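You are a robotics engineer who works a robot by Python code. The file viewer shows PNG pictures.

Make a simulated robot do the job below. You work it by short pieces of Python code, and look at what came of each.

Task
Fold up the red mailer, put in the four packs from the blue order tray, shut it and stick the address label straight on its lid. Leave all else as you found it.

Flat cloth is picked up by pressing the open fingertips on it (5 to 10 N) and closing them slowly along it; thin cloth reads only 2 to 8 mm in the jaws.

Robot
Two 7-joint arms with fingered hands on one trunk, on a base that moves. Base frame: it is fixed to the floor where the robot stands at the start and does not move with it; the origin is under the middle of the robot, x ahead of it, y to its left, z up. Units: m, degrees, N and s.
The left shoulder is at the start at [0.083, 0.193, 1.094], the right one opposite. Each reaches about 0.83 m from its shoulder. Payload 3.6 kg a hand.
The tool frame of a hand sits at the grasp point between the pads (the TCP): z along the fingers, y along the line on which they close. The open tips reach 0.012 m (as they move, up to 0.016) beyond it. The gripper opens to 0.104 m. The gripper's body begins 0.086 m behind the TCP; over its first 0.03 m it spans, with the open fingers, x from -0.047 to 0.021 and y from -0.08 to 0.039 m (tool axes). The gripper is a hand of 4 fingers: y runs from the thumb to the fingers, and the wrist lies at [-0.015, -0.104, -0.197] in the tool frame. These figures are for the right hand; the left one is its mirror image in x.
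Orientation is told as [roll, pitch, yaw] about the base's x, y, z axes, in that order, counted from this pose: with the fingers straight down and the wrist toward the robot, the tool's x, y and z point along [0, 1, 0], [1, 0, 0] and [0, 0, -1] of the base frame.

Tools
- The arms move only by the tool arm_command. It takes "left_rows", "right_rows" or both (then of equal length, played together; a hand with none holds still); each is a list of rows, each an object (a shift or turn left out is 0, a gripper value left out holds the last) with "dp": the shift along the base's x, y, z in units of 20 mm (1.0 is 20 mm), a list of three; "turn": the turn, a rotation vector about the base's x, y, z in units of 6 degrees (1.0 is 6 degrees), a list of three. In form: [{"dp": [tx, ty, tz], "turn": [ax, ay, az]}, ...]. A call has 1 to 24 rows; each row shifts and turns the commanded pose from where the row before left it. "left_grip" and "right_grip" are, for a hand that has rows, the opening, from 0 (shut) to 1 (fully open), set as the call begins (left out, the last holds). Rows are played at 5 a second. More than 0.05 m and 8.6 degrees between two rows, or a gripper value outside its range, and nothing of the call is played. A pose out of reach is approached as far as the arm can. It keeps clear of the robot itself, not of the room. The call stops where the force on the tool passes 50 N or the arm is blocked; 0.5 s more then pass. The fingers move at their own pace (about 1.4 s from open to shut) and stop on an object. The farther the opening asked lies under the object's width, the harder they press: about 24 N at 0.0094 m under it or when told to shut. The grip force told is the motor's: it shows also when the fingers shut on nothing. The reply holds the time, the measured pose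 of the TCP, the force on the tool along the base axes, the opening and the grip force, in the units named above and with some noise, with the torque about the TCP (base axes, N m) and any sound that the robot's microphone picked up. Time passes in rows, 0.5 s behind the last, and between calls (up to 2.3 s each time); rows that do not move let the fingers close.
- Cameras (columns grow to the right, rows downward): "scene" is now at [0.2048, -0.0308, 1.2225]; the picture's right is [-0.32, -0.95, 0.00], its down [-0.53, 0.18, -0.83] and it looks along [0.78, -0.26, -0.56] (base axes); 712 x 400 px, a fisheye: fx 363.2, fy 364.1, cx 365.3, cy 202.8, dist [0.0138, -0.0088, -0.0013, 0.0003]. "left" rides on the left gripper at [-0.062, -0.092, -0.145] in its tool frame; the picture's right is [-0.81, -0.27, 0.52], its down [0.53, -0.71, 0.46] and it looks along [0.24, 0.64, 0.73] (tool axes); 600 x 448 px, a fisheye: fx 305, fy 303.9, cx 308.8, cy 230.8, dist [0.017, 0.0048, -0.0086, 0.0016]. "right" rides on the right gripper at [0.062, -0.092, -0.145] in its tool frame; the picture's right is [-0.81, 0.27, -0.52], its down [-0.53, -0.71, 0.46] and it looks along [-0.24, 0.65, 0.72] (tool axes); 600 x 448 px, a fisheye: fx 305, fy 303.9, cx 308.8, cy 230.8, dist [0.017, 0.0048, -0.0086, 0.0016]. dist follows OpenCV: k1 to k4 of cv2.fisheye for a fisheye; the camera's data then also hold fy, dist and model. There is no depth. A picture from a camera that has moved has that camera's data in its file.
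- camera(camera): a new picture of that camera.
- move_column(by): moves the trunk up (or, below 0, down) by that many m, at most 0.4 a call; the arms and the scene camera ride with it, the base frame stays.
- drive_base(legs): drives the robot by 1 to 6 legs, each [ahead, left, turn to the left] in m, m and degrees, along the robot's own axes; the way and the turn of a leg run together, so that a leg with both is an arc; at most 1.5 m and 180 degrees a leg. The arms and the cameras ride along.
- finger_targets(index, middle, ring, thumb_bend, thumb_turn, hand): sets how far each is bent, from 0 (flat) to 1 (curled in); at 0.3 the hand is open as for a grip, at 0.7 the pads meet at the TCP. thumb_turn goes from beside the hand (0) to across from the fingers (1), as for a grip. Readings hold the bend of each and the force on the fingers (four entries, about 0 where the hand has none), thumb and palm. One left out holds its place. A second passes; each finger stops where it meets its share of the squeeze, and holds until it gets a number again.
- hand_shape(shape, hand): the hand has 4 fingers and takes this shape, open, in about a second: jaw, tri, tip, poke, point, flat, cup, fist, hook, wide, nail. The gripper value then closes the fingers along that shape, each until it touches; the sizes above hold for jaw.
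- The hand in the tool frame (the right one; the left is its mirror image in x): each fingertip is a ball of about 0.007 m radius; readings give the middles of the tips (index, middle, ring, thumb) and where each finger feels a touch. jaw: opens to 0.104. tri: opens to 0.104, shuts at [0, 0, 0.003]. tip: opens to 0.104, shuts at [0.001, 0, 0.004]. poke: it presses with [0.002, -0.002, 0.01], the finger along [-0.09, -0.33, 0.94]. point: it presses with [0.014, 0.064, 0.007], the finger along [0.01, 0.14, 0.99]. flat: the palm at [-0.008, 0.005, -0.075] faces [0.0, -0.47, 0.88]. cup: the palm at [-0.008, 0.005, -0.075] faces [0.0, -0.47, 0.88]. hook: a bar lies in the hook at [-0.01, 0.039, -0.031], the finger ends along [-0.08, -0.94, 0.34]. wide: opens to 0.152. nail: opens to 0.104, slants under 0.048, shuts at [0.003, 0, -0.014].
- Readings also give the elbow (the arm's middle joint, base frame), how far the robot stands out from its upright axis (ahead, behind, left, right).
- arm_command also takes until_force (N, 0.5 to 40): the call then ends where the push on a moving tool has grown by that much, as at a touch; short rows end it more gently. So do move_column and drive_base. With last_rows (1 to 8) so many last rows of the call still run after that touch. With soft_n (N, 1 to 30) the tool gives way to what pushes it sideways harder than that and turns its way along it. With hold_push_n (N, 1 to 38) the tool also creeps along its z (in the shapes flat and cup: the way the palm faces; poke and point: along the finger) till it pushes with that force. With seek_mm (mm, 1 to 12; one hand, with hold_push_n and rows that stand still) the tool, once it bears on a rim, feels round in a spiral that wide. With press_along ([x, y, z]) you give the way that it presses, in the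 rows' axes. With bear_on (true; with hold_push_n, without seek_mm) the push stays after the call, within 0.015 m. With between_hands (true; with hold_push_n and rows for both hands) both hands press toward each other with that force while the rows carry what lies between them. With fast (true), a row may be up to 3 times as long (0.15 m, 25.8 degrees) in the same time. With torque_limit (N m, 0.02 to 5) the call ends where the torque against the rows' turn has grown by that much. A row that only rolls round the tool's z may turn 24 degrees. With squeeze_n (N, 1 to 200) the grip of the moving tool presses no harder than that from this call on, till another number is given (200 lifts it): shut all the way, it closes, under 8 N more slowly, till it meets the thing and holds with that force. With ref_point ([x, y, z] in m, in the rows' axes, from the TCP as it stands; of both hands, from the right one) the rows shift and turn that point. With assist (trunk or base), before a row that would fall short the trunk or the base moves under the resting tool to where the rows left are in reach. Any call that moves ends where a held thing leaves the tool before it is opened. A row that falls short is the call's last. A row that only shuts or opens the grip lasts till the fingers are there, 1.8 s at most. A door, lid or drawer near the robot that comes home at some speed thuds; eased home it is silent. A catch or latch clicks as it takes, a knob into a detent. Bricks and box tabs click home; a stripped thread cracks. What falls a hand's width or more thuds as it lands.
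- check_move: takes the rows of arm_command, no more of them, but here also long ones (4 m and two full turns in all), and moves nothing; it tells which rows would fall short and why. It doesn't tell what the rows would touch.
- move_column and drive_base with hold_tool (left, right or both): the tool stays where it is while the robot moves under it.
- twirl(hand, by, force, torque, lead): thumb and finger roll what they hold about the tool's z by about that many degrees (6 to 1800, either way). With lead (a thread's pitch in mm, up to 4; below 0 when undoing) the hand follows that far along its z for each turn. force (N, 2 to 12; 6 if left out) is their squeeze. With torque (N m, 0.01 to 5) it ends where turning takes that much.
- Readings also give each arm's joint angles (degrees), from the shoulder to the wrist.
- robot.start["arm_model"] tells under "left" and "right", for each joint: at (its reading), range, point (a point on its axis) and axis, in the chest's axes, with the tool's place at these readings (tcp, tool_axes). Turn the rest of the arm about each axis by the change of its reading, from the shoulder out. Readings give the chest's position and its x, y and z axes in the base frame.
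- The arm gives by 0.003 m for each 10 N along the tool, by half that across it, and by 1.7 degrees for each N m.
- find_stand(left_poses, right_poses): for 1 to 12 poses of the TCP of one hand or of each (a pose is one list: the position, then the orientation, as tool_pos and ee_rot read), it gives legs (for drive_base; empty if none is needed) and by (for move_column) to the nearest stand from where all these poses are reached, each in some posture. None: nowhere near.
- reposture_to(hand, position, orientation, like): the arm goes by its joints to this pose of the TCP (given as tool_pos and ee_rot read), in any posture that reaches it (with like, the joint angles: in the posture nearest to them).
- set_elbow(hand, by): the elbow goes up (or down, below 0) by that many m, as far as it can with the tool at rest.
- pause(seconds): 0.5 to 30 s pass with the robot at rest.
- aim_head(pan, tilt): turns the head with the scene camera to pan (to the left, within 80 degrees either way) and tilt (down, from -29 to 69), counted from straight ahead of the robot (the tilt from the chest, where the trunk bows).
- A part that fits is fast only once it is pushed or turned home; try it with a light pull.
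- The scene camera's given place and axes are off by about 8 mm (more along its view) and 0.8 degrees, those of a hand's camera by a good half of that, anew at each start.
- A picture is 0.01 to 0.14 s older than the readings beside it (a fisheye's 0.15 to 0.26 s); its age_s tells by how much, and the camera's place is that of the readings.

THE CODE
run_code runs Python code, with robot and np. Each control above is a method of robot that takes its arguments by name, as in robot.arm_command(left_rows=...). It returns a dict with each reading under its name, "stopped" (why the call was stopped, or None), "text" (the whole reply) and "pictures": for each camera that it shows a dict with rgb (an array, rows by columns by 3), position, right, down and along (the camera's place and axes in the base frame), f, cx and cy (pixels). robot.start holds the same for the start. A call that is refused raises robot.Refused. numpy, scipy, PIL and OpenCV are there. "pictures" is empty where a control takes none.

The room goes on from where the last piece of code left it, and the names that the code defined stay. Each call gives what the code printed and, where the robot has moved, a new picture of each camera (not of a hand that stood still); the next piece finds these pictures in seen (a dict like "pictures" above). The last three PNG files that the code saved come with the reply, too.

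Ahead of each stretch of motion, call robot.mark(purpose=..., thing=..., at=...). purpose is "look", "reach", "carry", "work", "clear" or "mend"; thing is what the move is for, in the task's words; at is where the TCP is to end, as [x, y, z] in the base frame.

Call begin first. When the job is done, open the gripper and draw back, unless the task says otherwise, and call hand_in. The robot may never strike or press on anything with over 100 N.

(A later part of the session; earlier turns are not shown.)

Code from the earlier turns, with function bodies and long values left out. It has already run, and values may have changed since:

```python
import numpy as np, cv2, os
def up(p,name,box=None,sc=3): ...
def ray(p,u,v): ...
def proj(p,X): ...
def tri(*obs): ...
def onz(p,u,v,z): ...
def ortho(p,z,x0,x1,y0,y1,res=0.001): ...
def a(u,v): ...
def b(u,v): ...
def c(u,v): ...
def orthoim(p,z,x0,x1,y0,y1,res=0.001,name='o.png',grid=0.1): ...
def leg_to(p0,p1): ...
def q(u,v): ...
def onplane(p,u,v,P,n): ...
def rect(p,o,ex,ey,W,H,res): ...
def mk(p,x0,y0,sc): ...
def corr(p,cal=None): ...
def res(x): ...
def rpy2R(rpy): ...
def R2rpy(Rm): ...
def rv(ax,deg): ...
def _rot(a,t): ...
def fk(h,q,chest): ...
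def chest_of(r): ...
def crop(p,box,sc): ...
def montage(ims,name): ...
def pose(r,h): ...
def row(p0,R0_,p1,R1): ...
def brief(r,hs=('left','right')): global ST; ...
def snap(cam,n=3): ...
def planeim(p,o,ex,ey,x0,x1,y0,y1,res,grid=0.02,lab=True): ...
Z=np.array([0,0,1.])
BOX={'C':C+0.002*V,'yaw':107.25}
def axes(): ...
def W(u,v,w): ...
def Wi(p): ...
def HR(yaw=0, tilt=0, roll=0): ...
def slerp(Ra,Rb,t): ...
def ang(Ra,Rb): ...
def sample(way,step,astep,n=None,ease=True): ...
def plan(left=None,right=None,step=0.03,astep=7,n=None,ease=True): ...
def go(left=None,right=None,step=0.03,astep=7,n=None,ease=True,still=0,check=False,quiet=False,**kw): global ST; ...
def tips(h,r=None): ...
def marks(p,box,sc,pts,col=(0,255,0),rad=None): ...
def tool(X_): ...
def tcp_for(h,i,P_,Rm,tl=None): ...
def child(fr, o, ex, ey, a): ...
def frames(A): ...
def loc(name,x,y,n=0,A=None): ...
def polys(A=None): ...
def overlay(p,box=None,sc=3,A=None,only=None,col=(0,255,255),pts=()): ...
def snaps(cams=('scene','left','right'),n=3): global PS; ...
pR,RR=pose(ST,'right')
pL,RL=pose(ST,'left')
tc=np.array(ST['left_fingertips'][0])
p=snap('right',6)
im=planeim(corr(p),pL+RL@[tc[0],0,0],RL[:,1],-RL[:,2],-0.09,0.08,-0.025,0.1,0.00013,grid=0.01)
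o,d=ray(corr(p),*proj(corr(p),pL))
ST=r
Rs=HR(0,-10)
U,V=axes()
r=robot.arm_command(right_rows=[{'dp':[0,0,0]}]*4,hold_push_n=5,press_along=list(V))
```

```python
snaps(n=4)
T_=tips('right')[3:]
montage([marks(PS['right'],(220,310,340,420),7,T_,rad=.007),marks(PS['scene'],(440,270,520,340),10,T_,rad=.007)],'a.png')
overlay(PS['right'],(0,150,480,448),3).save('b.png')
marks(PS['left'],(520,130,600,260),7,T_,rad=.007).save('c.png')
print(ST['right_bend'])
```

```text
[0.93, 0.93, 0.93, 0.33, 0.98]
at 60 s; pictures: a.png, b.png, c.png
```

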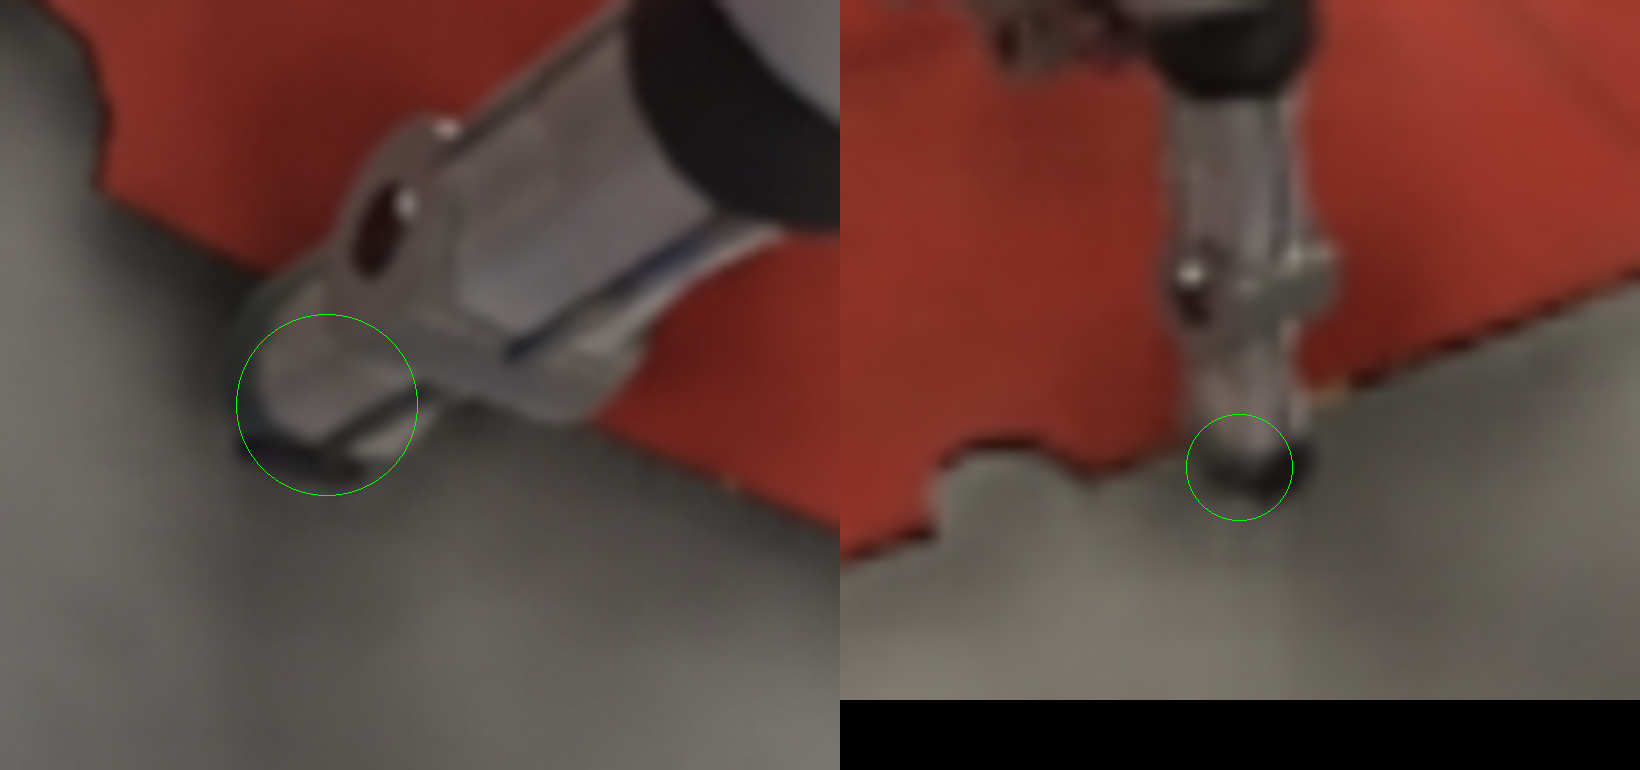

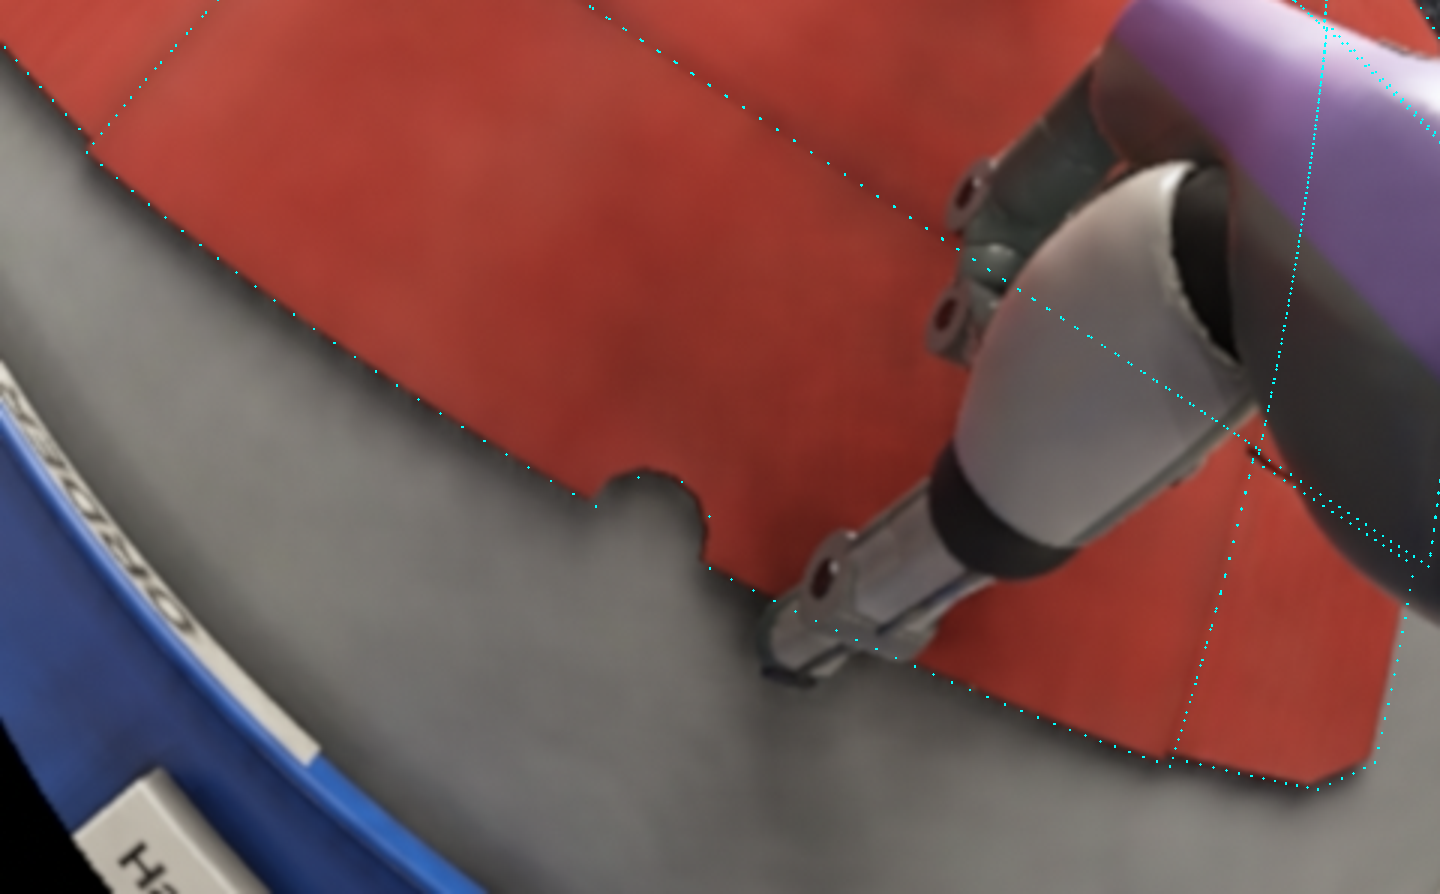

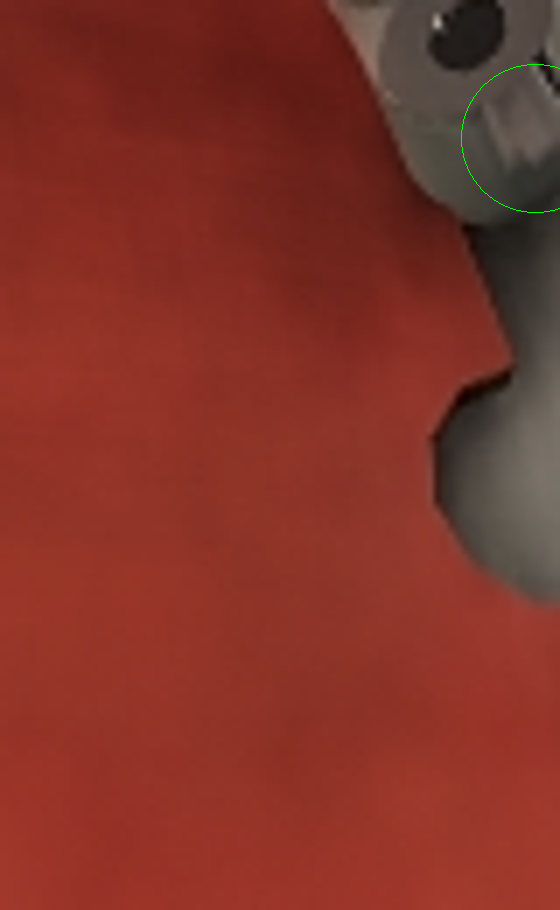

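```python
ct=np.array([0.0045,-0.0548,0.0004]);p_,Rm=pose(ST,'right');c0_=p_+Rm@ct;print(Wi(c0_))
seq=[(-8,.4),(-6,.8),(-4,1.2),(-1,1.6),(2,2.0),(6,2.5),(10,3.0),(15,3.6),(20,4.2),(25,5),(30,6),(35,7)]
way=[(c0_+Z*dz/1000-HR(0,t)@ct,HR(0,t)) for t,dz in seq]
def rows_of(h,way):
    ps=[pose(ST,h)]+way;return [row(*a,*b) for a,b in zip(ps,ps[1:])]
r=robot.arm_command(right_rows=rows_of('right',way),hold_push_n=5,press_along=list(V));brief(r);print(Wi(tips('right'))[3],r['right_fingertips'][3],r['right_bend'])
```

```text
[  32.2121 -168.0502    2.7762]
t 63.2 stopped None
left [1.0176, 0.1336, 0.8929] [0.4, -1.9, 47.3] F [0.0, 0.1, 17.6] T [0.58, -0.51, -0.03] w 0.0884 8.3 fingers ff [5.4, 11.0, 0.0, 0.0, 0.1, 0.1]
   q [114.1, 8.3, -75.0, 65.8, 71.1, -59.9, 7.3] elbow [0.737, -0.1468, 1.0509]
right [1.1227, 0.0438, 0.9279] [0.1, -35.2, 107.4] F [0.1, 0.6, -0.2] T [0.05, 0.01, 0.0] w 0.0447 0.0 fingers ff [0.0, 0.0, 0.1, 0.0, 0.0, 0.0]
   q [-31.6, 109.2, 46.9, 135.7, -0.5, -48.8, 100.0] elbow [1.4414, -0.2599, 1.1243]
  >> left_touch: [[-0.0101, 0.0437, 0.0113], [0.0086, 0.0457, 0.0117], -, -]
  >> right joints allow a turn about the tool's z of: [100.0, -320.0]
[  35.2404 -145.197    11.2437] [0.0007, -0.0458, 0.0042] [0.93, 0.93, 0.93, 0.33, 0.99]
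at 63 s; pictures: scene, right
```

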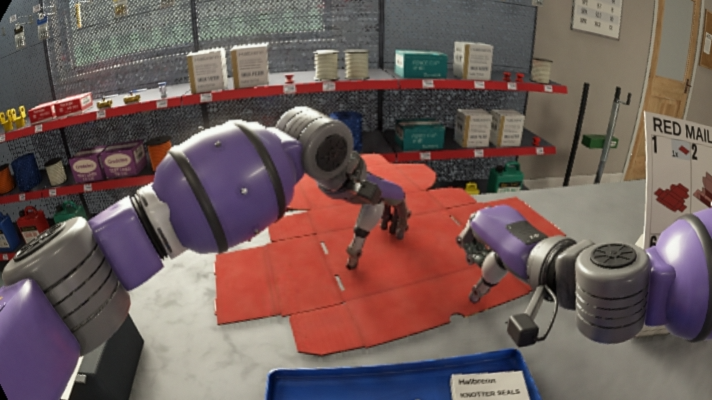

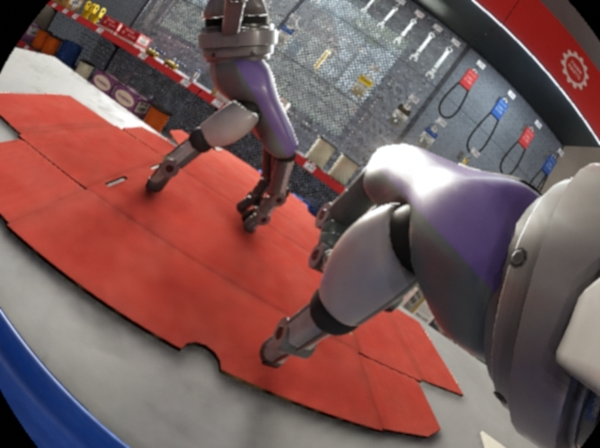

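```python
snaps(n=5)
planeim(corr(PS['right']),W(0,-162.5,0),U,Z,-0.06,0.13,-0.02,0.02,0.00012,grid=0.005).save('a.png')
pR,RR=pose(ST,'right');tc=np.array(ST['right_fingertips'][3])
planeim(corr(PS['left']),pR+RR@tc,V,Z,-0.04,0.05,-0.025,0.04,0.00008,grid=0.005).save('b.png')
print(ray(corr(PS['left']),*proj(corr(PS['left']),pR+RR@tc))[1]@np.stack([U,V,Z],1), Wi(corr(PS['right'])['position']))
```

```text
[ 0.6503 -0.2694 -0.7103] [ -25.0292 -272.2855  106.598 ]
at 63 s; pictures: a.png, b.png
```

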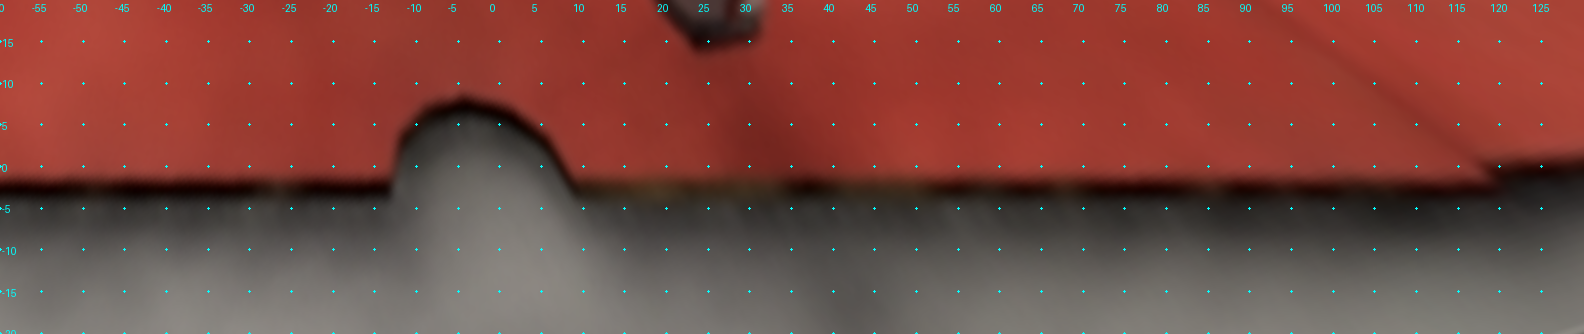

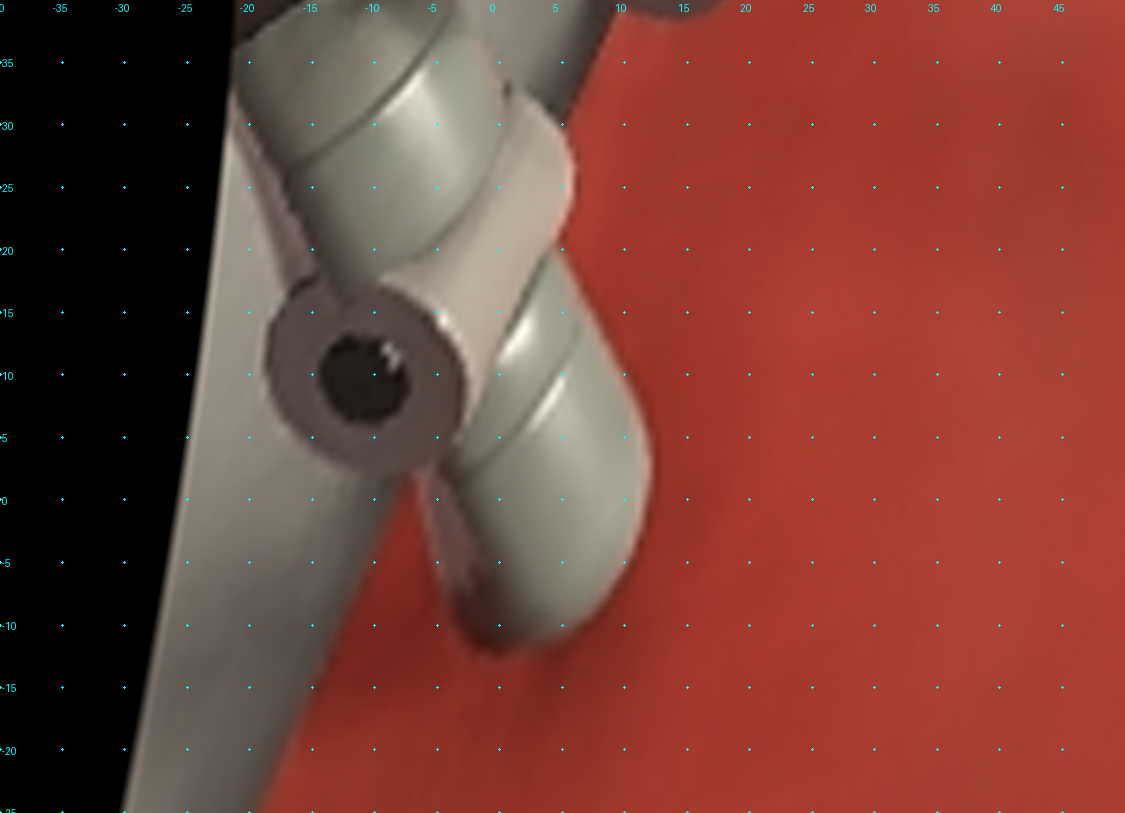

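```python
Rs=HR(0,-15);tn=np.array([0.0018,-0.0205,-0.0147])
robot.mark(purpose="mend",thing="red mailer: front wall",at=list(W(40,-174,3)-Rs@tn))
r=go(right=[(W(40,-176,22)-HR(0,5)@np.array([0.001,-0.03,-0.002]),HR(0,5))],quiet=True)
r=robot.hand_shape(shape='nail',hand='right');ST=r
r=go(right=[(W(40,-176,24)-HR(0,-3)@tn,HR(0,-3))],n=5,right_grip=0.25,still=2,quiet=True);print(r['right_fingertips'])
r=robot.finger_targets(index=0.93,hand='right');ST=r;print(r['right_fingertips'],r['right_bend'])
r=go(right=[(tcp_for('right',3,W(40,-174,7),Rs),Rs)],step=0.008,astep=5,quiet=True)
r=go(right=[(tcp_for('right',3,W(40,-174,-3),Rs),Rs)],step=0.0015,ease=False,until_force=3)
print(Wi(tips('right')),r['right_fingertips'])
```

```text
[[0.0014, 0.0193, -0.0142], [-0.0089, -0.0036, -0.0467], [-0.0252, -0.0072, -0.0558], [0.0022, -0.0223, -0.0151]]
[[0.0051, -0.0067, -0.036], [-0.0089, -0.0036, -0.0467], [-0.025, -0.0066, -0.0548], [0.0018, -0.0209, -0.015]] [0.88, 0.93, 0.95, 0.5, 1.0]
t 71.9 stopped stopped in row 6 (right hand): the force on the tool changed by as much as was asked; the commanded pose now lies on the row's line, as far along as the tool got
right [1.1426, 0.0004, 0.8694] [0.0, 14.7, 107.2] F [-0.3, 0.6, 1.6] T [0.07, 0.0, -0.04] w 0.016 0.4 fingers ff [0.0, 1.4, 0.0, 0.0, 0.1, 0.1]
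   q [-15.8, 131.5, 35.9, 115.8, 87.1, -45.6, 50.9] elbow [1.3673, -0.205, 1.2176]
  >> left_touch: [-, [0.0091, 0.0462, 0.0109], -, -]
  >> right_touch: [-, [-0.0111, 0.0342, -0.0216], -, -]
  >> right joints allow a turn about the tool's z of: [80.0, -130.0]
  >> stopped in row 6 (right hand): the force on the tool changed by as much as was asked; the commanded pose now lies on the row's line, as far along as the tool got
[[  37.3888 -160.1416   29.7819]
 [  50.8983 -149.1788   28.6603]
 [  66.9976 -150.0392   37.2564]
 [  40.1767 -173.9473    2.3879]] [[0.0046, -0.0145, -0.045], [-0.0089, -0.0036, -0.0467], [-0.025, -0.0066, -0.0548], [0.0018, -0.0209, -0.015]]
at 72 s; pictures: scene, right
```

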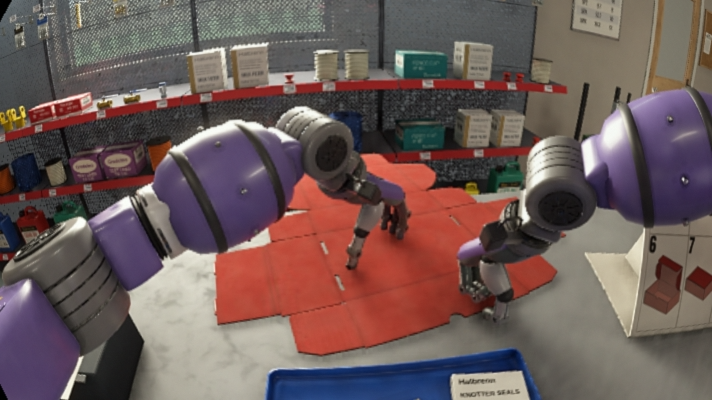

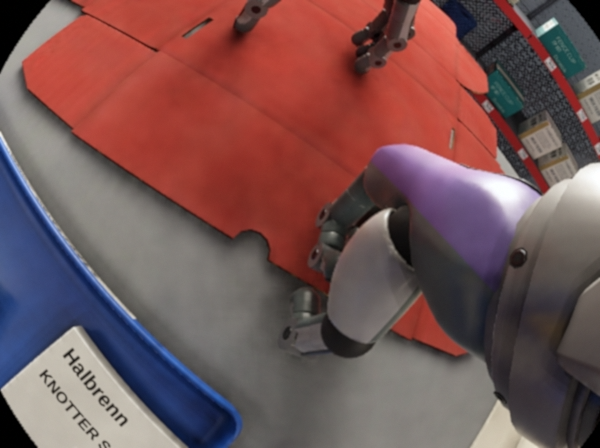

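```python
Rs=HR(0,-10)
r=go(right=[(tcp_for('right',3,W(40,-174,4),Rs),Rs)],n=2,quiet=True)
r=robot.finger_targets(index=1.0,middle=1.0,ring=1.0,hand='right');ST=r;print(r['right_fingertips'],r['right_bend'])
r=robot.arm_command(right_rows=[{'dp':[0,0,0]}]*6,hold_push_n=4,press_along=[0,0,-1]);brief(r,['right']);print(Wi(tips('right'))[3],r['right_fingertips'][3])
```

```text
[[0.0046, -0.0074, -0.0557], [-0.0096, -0.0066, -0.0576], [-0.0249, -0.0102, -0.0628], [0.0018, -0.0209, -0.015]] [0.99, 1.0, 1.0, 0.5, 0.99]
t 75.3 stopped None
right [1.142, 0.0023, 0.8692] [0.3, 10.3, 107.3] F [1.2, -2.0, 3.0] T [-0.03, 0.02, 0.04] w 0.0299 1.7 fingers ff [0.1, 0.0, 0.0, 0.1, 3.4, 0.0]
   q [-15.0, 129.2, 34.7, 119.1, 78.9, -43.1, 56.8] elbow [1.378, -0.2166, 1.2162]
  >> left_touch: [-, [0.0085, 0.0465, 0.0117], -, -]
  >> right_touch: [-, -, -, [0.0069, -0.016, -0.0079]]
  >> right joints allow a turn about the tool's z of: [80.0, -140.0]
[  40.483  -174.081     2.3186] [0.0016, -0.0218, -0.0163]
at 75 s; pictures: scene, right
```

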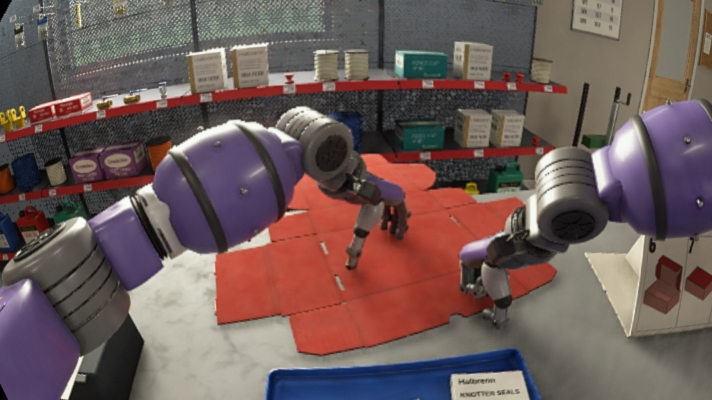

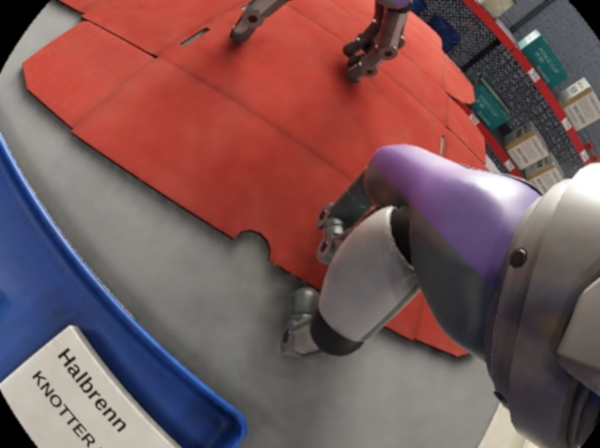

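```python
robot.mark(purpose="work",thing="red mailer: front wall",at=list(pose(ST,'right')[0]+0.016*V))
r=robot.arm_command(right_rows=[{'dp':list(V*0.005/0.02)}]*3+[{'dp':list(V*0.002/0.02)}],hold_push_n=4,press_along=[0,0,-1],until_force=12);brief(r);print(Wi(tips('right'))[3],r['right_fingertips'][3],r['right_bend'])
snaps(n=4)
overlay(PS['right'],(0,150,480,448),3).save('a.png');crop(PS['left'],(500,80,600,220),8).save('b.png')
```

```text
t 76.7 stopped stopped in row 4 (right hand): the force on the tool changed by as much as was asked; the commanded pose now lies on the row's line, as far along as the tool got
left [1.0174, 0.1343, 0.8934] [0.6, -2.1, 47.3] F [-0.4, 0.1, 15.5] T [0.63, -0.42, 0.03] w 0.0883 8.3 fingers ff [2.4, 14.1, 0.0, 0.0, 0.3, 0.0]
   q [114.0, 8.3, -75.0, 65.7, 71.0, -59.8, 7.4] elbow [0.735, -0.1429, 1.0478]
right [1.1382, 0.011, 0.8715] [0.3, 10.3, 107.3] F [1.7, -3.1, 2.4] T [0.02, 0.03, 0.01] w 0.0314 2.2 fingers ff [0.0, 0.0, 0.1, 0.1, 5.0, 0.0]
   q [-16.1, 131.0, 35.6, 116.6, 80.8, -42.5, 55.6] elbow [1.37, -0.2077, 1.2154]
  >> left_touch: [[-0.0098, 0.0439, 0.0113], [0.0089, 0.0458, 0.0115], -, -]
  >> right_touch: [-, -, -, [-0.0004, -0.0172, -0.008]]
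  >> right joints allow a turn about the tool's z of: [80.0, -130.0]
  >> stopped in row 4 (right hand): the force on the tool changed by as much as was asked; the commanded pose now lies on the row's line, as far along as the tool got
[  39.5198 -165.9511    1.9079] [0.0015, -0.0226, -0.0134] [1.0, 1.0, 1.0, 0.5, 0.99]
at 77 s; pictures: scene, right, a.png, b.png
```

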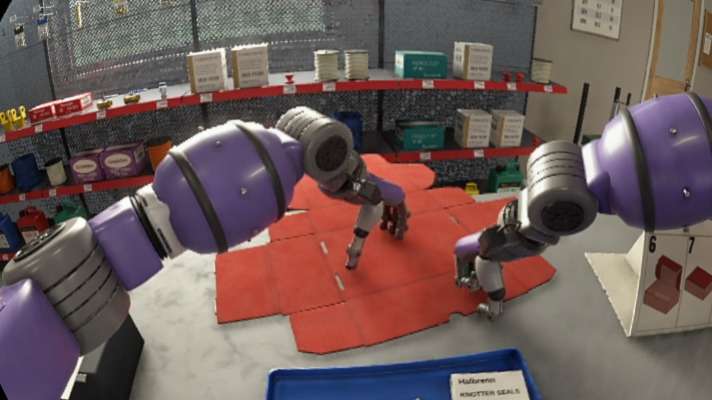

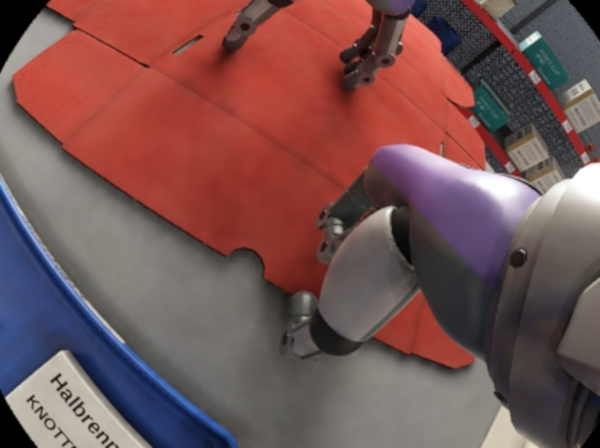

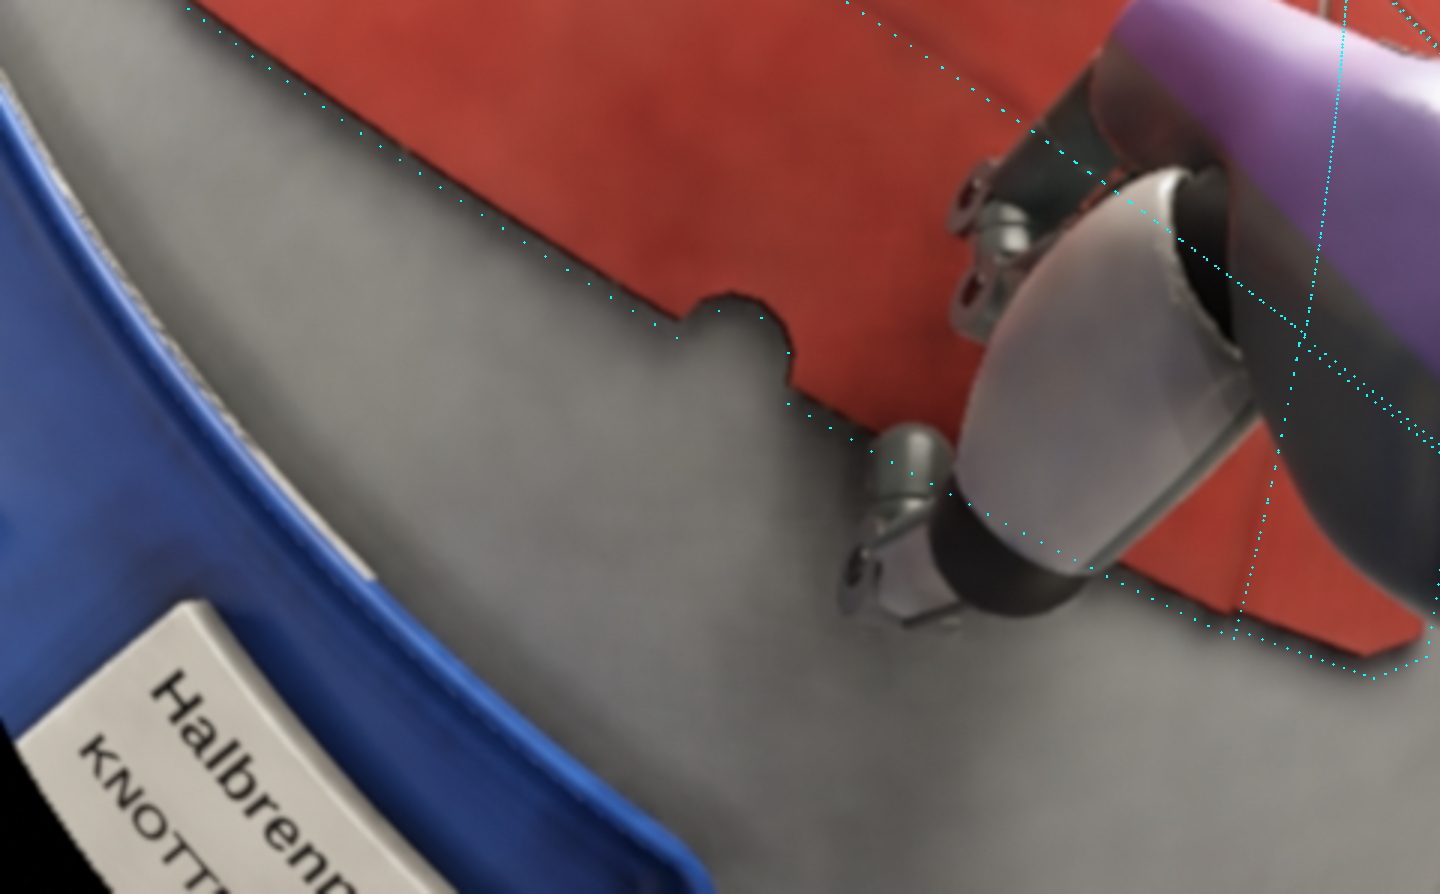

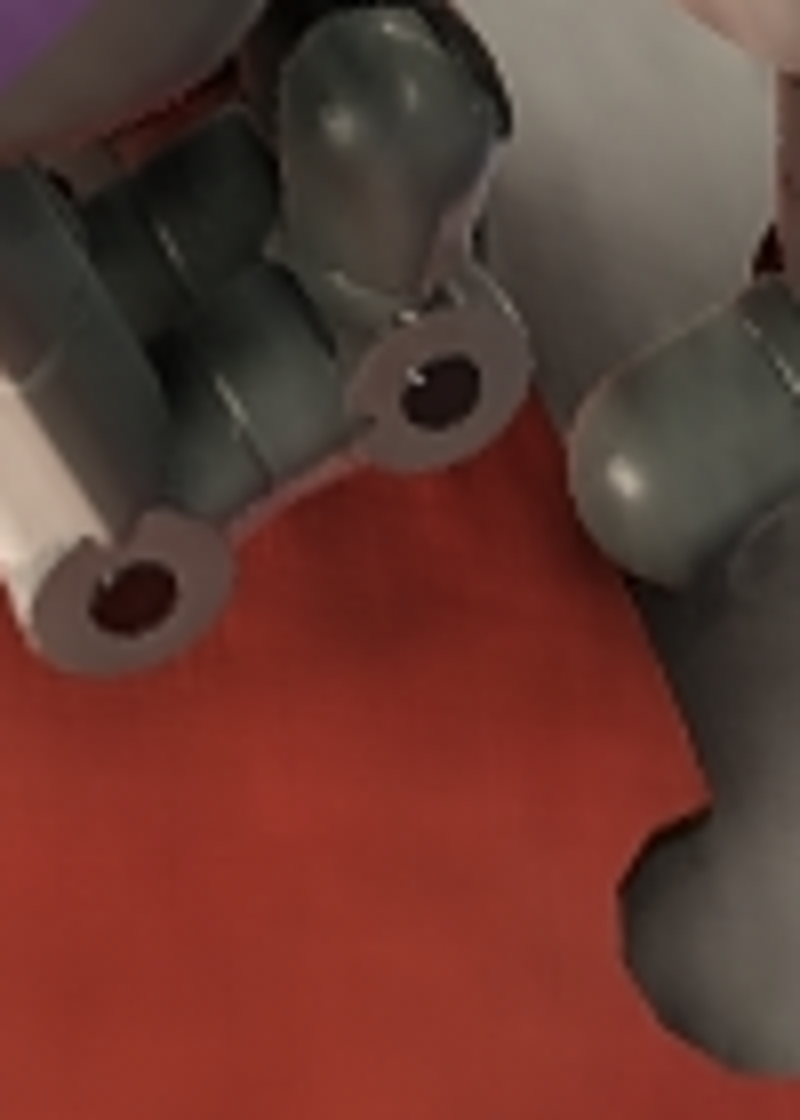

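```python
ct=np.array([0.0,-0.0172,-0.008]);p_,Rm=pose(ST,'right');c0_=p_+Rm@ct;print(Wi(c0_))
seq=[(-8,.8),(-5,1.8),(-2,3),(2,4.5),(6,6.5),(10,9),(14,12),(18,15),(22,18),(26,21)]
way=[(c0_+(Z*dz+V*(81-np.sqrt(81**2-dz**2)+min(dz,2)*0.4))/1000-HR(0,t)@ct,HR(0,t)) for t,dz in seq]
r=robot.arm_command(right_rows=rows_of('right',way),hold_push_n=4,press_along=list(V));brief(r);print(Wi(tips('right'))[3],r['right_fingertips'][3],r['right_bend'])
```

```text
[  40.9877 -161.6037   -4.3783]
t 79.2 stopped None
left [1.0171, 0.1345, 0.8933] [0.3, -2.1, 47.3] F [0.4, 0.5, 16.4] T [0.67, -0.38, 0.05] w 0.0903 8.2 fingers ff [0.0, 16.5, 0.0, 0.0, 0.0, 0.1]
   q [114.0, 8.4, -75.0, 65.9, 70.9, -59.7, 7.5] elbow [0.7337, -0.1448, 1.0499]
right [1.1356, 0.0207, 0.9024] [-0.1, -26.0, 107.2] F [0.5, 0.0, 0.1] T [-0.01, 0.02, 0.03] w 0.0303 0.0 fingers ff [0.0, 0.0, 0.0, 0.0, 0.0, 0.1]
   q [-26.1, 108.5, 41.9, 137.1, 12.0, -47.8, 92.3] elbow [1.4412, -0.2697, 1.1343]
  >> left_touch: [-, [0.0086, 0.0463, 0.0109], -, -]
  >> right joints allow a turn about the tool's z of: [100.0, -330.0]
[  39.4776 -161.616    19.5812] [0.0018, -0.0212, -0.0148] [1.0, 1.0, 1.0, 0.5, 0.99]
at 79 s; pictures: scene, right
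```

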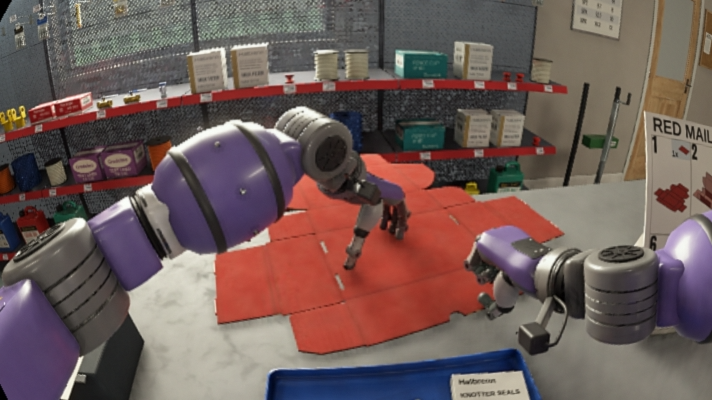

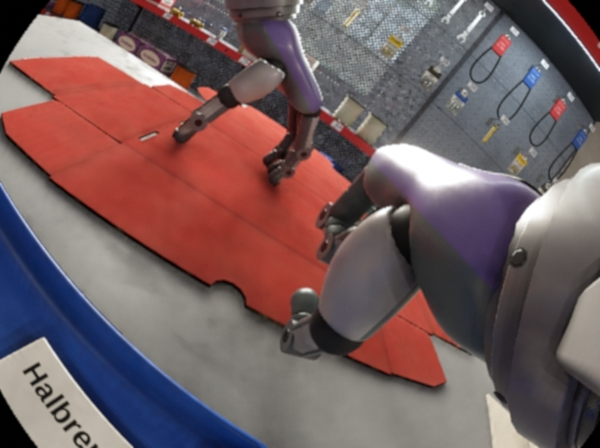

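```python
snaps(n=5)
overlay(PS['right'],(0,50,480,420),3).save('a.png')
overlay(PS['scene'],(200,200,600,380),4).save('b.png')
overlay(PS['left'],(300,0,600,448),3).save('c.png')
```

```text
at 79 s; pictures: a.png, b.png, c.png
```

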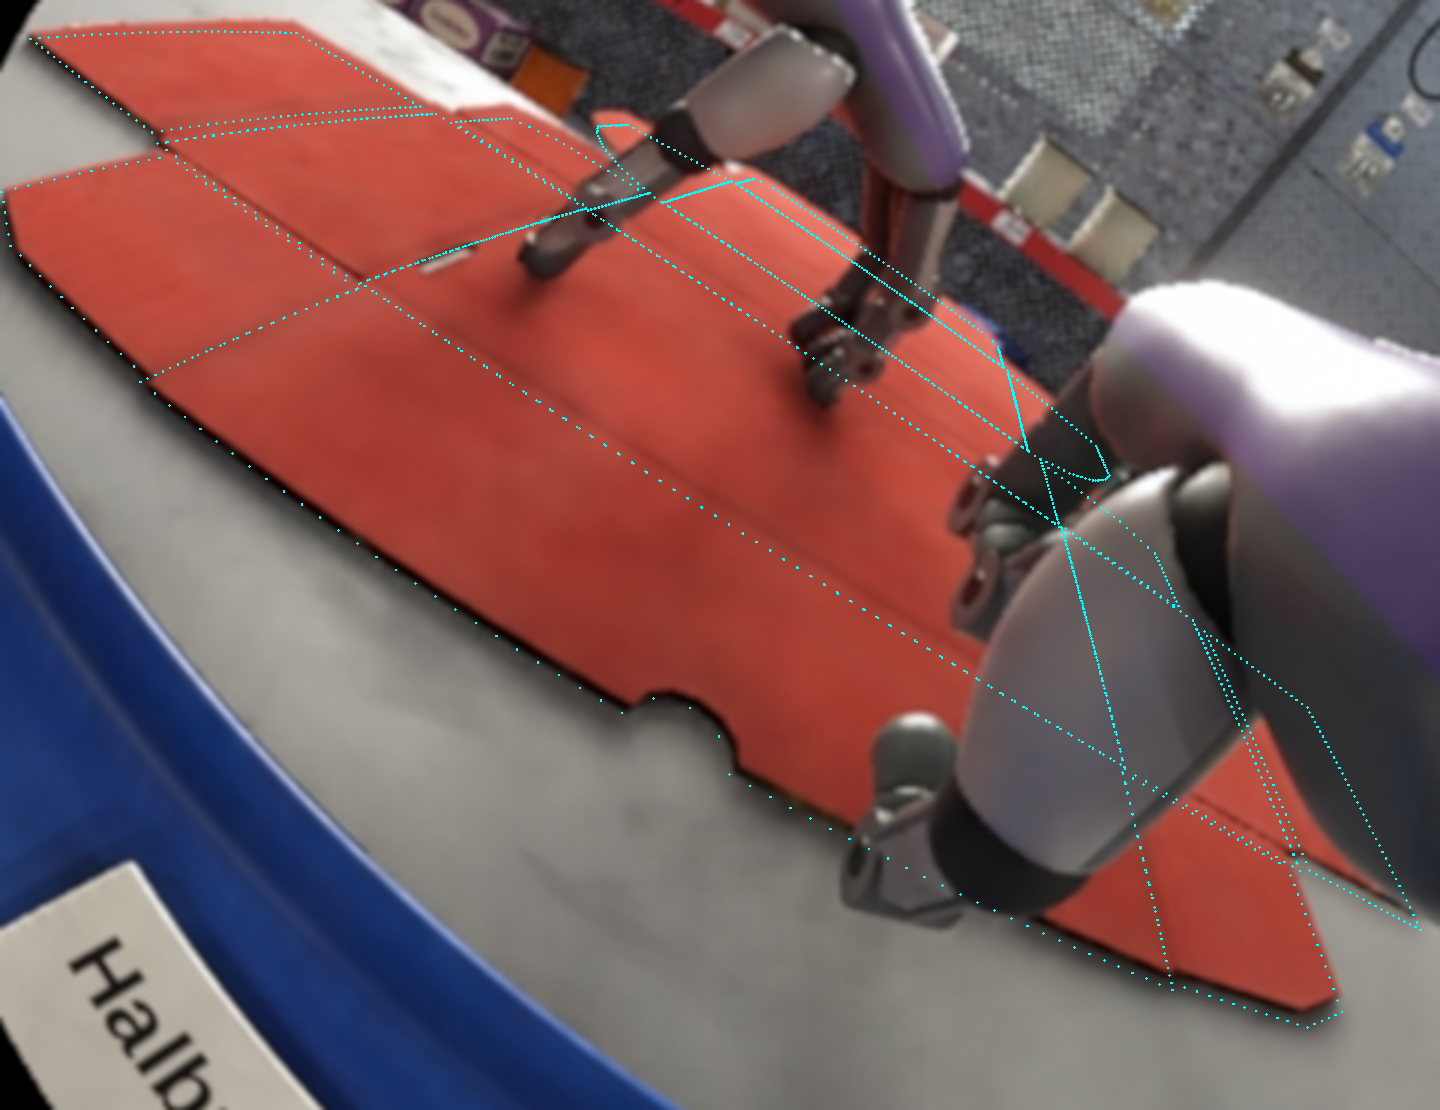

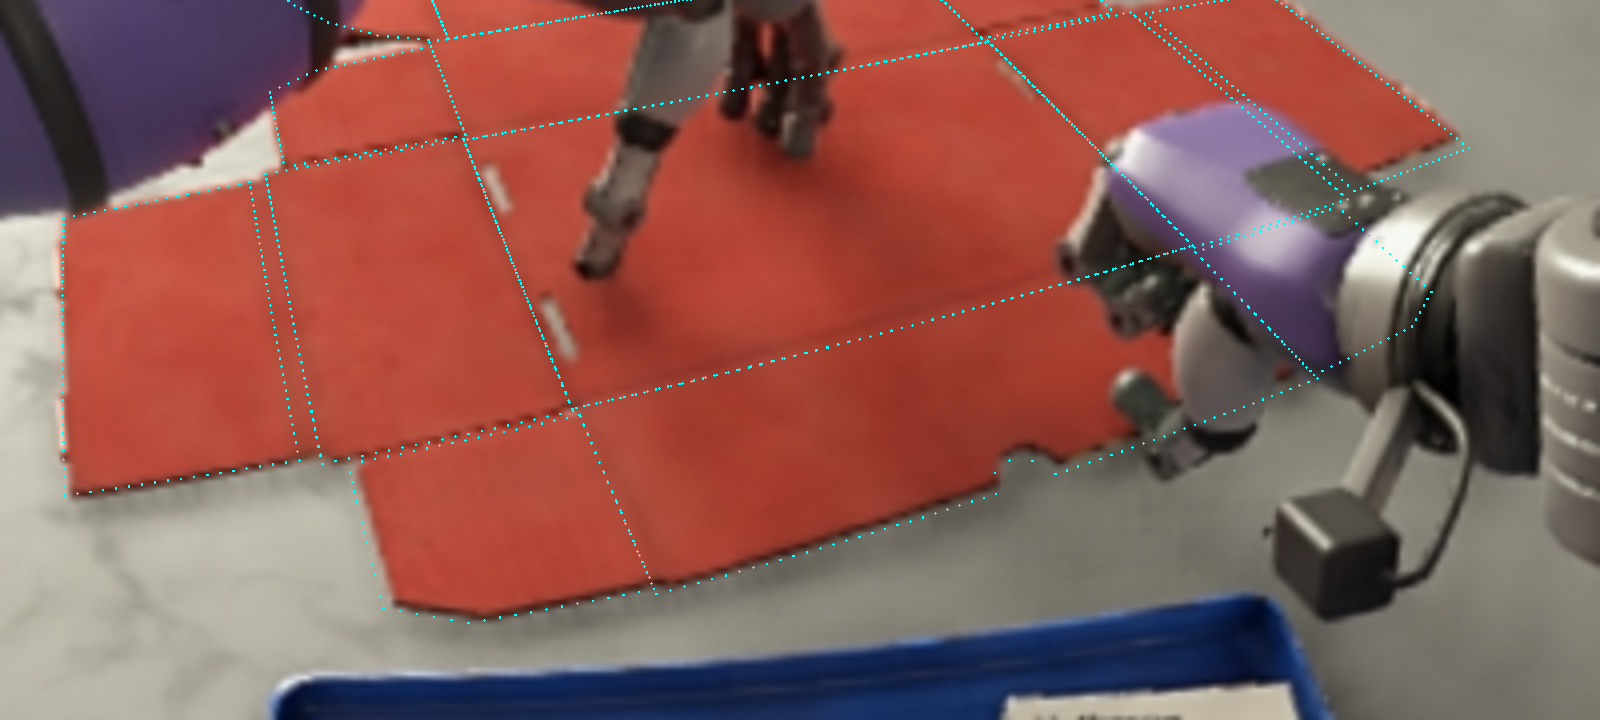

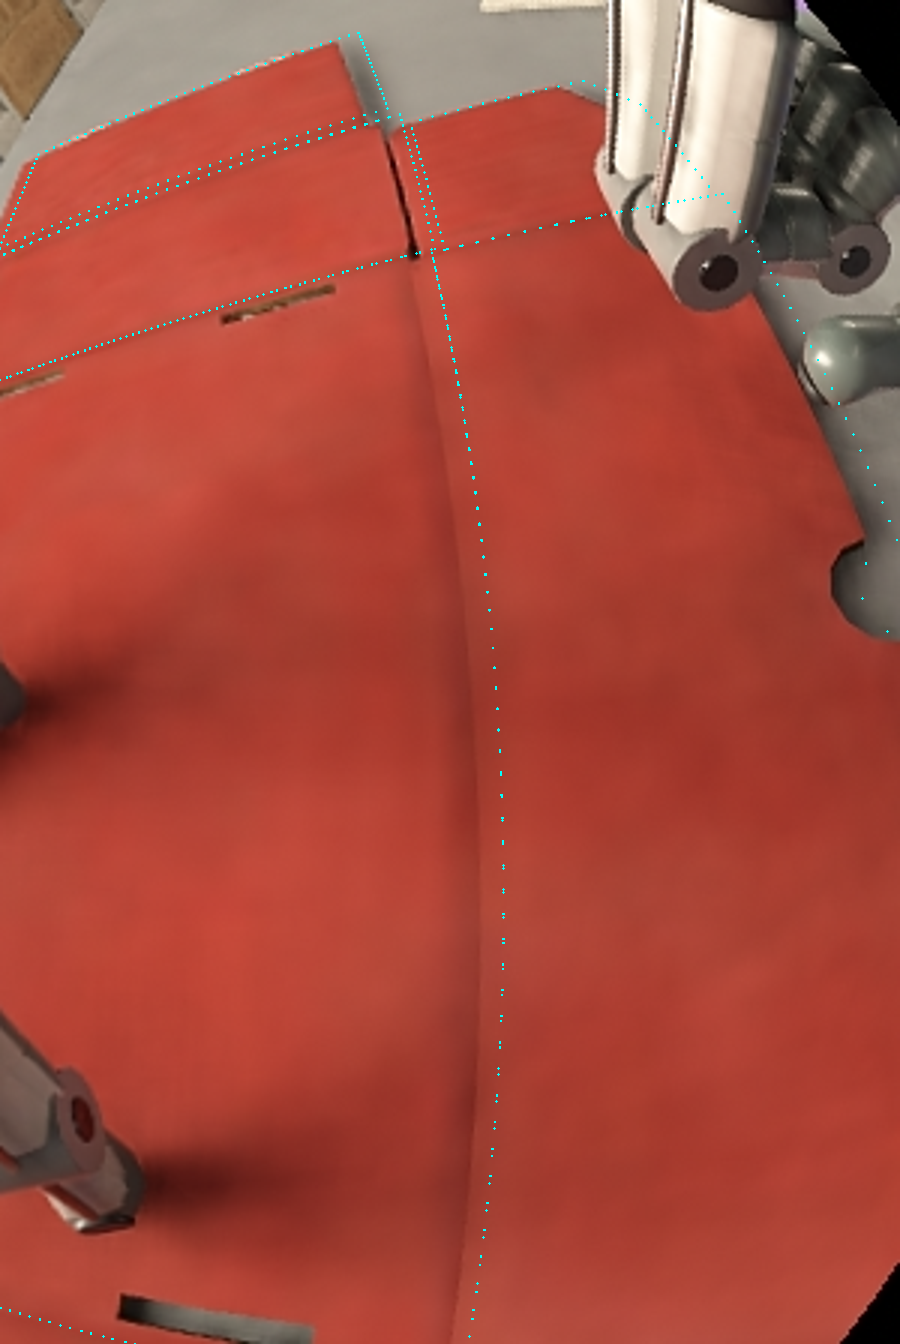

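```python
BOX['C']=W(0.5,4,0);BOX['yaw']+=0.4;U,V=axes()
robot.mark(purpose="mend",thing="red mailer: hold its base down",at=list(W(-35,5,6)))
tn=np.array([0.0018,-0.0209,-0.015]);Rs=HR(0,-3)
r=robot.hand_shape(shape='nail',hand='right');ST=r
r=go(left=[(W(-35,5,16),HR(-60))],right=[(W(40,-175,22)-HR(0,5)@tn,HR(0,5))],n=6,still=2,left_grip=1.0,right_grip=0.25,quiet=True);print(r['left_shape'],r['left_fingertips'],r['right_fingertips'])
r=robot.finger_targets(index=0.95,hand='right');ST=r
r=go(left=[(W(-35,5,8),HR(-60))],right=[(W(40,-173,4)-Rs@tn,Rs)],n=4,quiet=True)
r=robot.arm_command(left_rows=[{'dp':[0,0,0]}]*6,hold_push_n=20,bear_on=True);brief(r,['left']);print(Wi(tips('left')))
r=robot.arm_command(right_rows=[{'dp':[0,0,0]}]*5,hold_push_n=2.5,press_along=[0,0,-1]);brief(r,['right']);print(Wi(tips('right'))[3],r['right_fingertips'][3])
snaps(n=3);overlay(PS['right'],(0,100,480,448),3).save('a.png')
```

```text
jaw [[-0.0063, 0.0588, 0.0034], [0.012, 0.0612, 0.0025], [0.0285, 0.0599, 0.0009], [0.0, -0.059, 0.0022]] [[0.002, 0.02, -0.0133], [-0.0094, -0.0039, -0.0466], [-0.0247, -0.0076, -0.0563], [0.0019, -0.0209, -0.0146]]
t 86.3 stopped None
left [1.0208, 0.136, 0.893] [0.2, -1.6, 47.5] F [-1.3, -1.7, 19.9] T [0.9, -0.59, 0.01] w 0.0986 0.1 jaw ff [0.0, 19.3, 0.0, 0.0, 1.6, 0.0]
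   q [114.1, 7.1, -74.5, 63.7, 71.2, -60.3, 6.5] elbow [0.7396, -0.144, 1.0496]
  >> left_touch: [-, [0.0089, 0.0614, 0.0119], -, [-0.0007, -0.0596, 0.0074]]
  >> left joints allow a turn about the tool's z of: [30.0, -90.0]
[[ 19.6018  28.1706   4.3965]
 [  9.744   43.1526   4.1284]
 [  3.1754  58.8568   7.0477]
 [-87.0228 -26.3385   3.0765]]
t 87.8 stopped None
right [1.14, 0.0087, 0.872] [0.0, 2.8, 107.8] F [0.6, 0.0, 3.2] T [-0.04, -0.03, 0.02] w 0.0208 0.8 fingers ff [0.0, 0.1, 0.0, 0.0, 2.2, 0.0]
   q [-14.5, 125.6, 33.8, 123.3, 65.0, -40.9, 65.6] elbow [1.3924, -0.2263, 1.2044]
  >> left_touch: [-, [0.0086, 0.0618, 0.0107], -, [-0.0029, -0.0628, 0.0082]]
  >> right_touch: [-, -, -, [-0.001, -0.0165, -0.0074]]
  >> right joints allow a turn about the tool's z of: [100.0, -20.0]
[  38.554  -173.2942    0.7789] [0.0019, -0.0209, -0.0146]
at 89 s; pictures: scene, right, left, a.png
```

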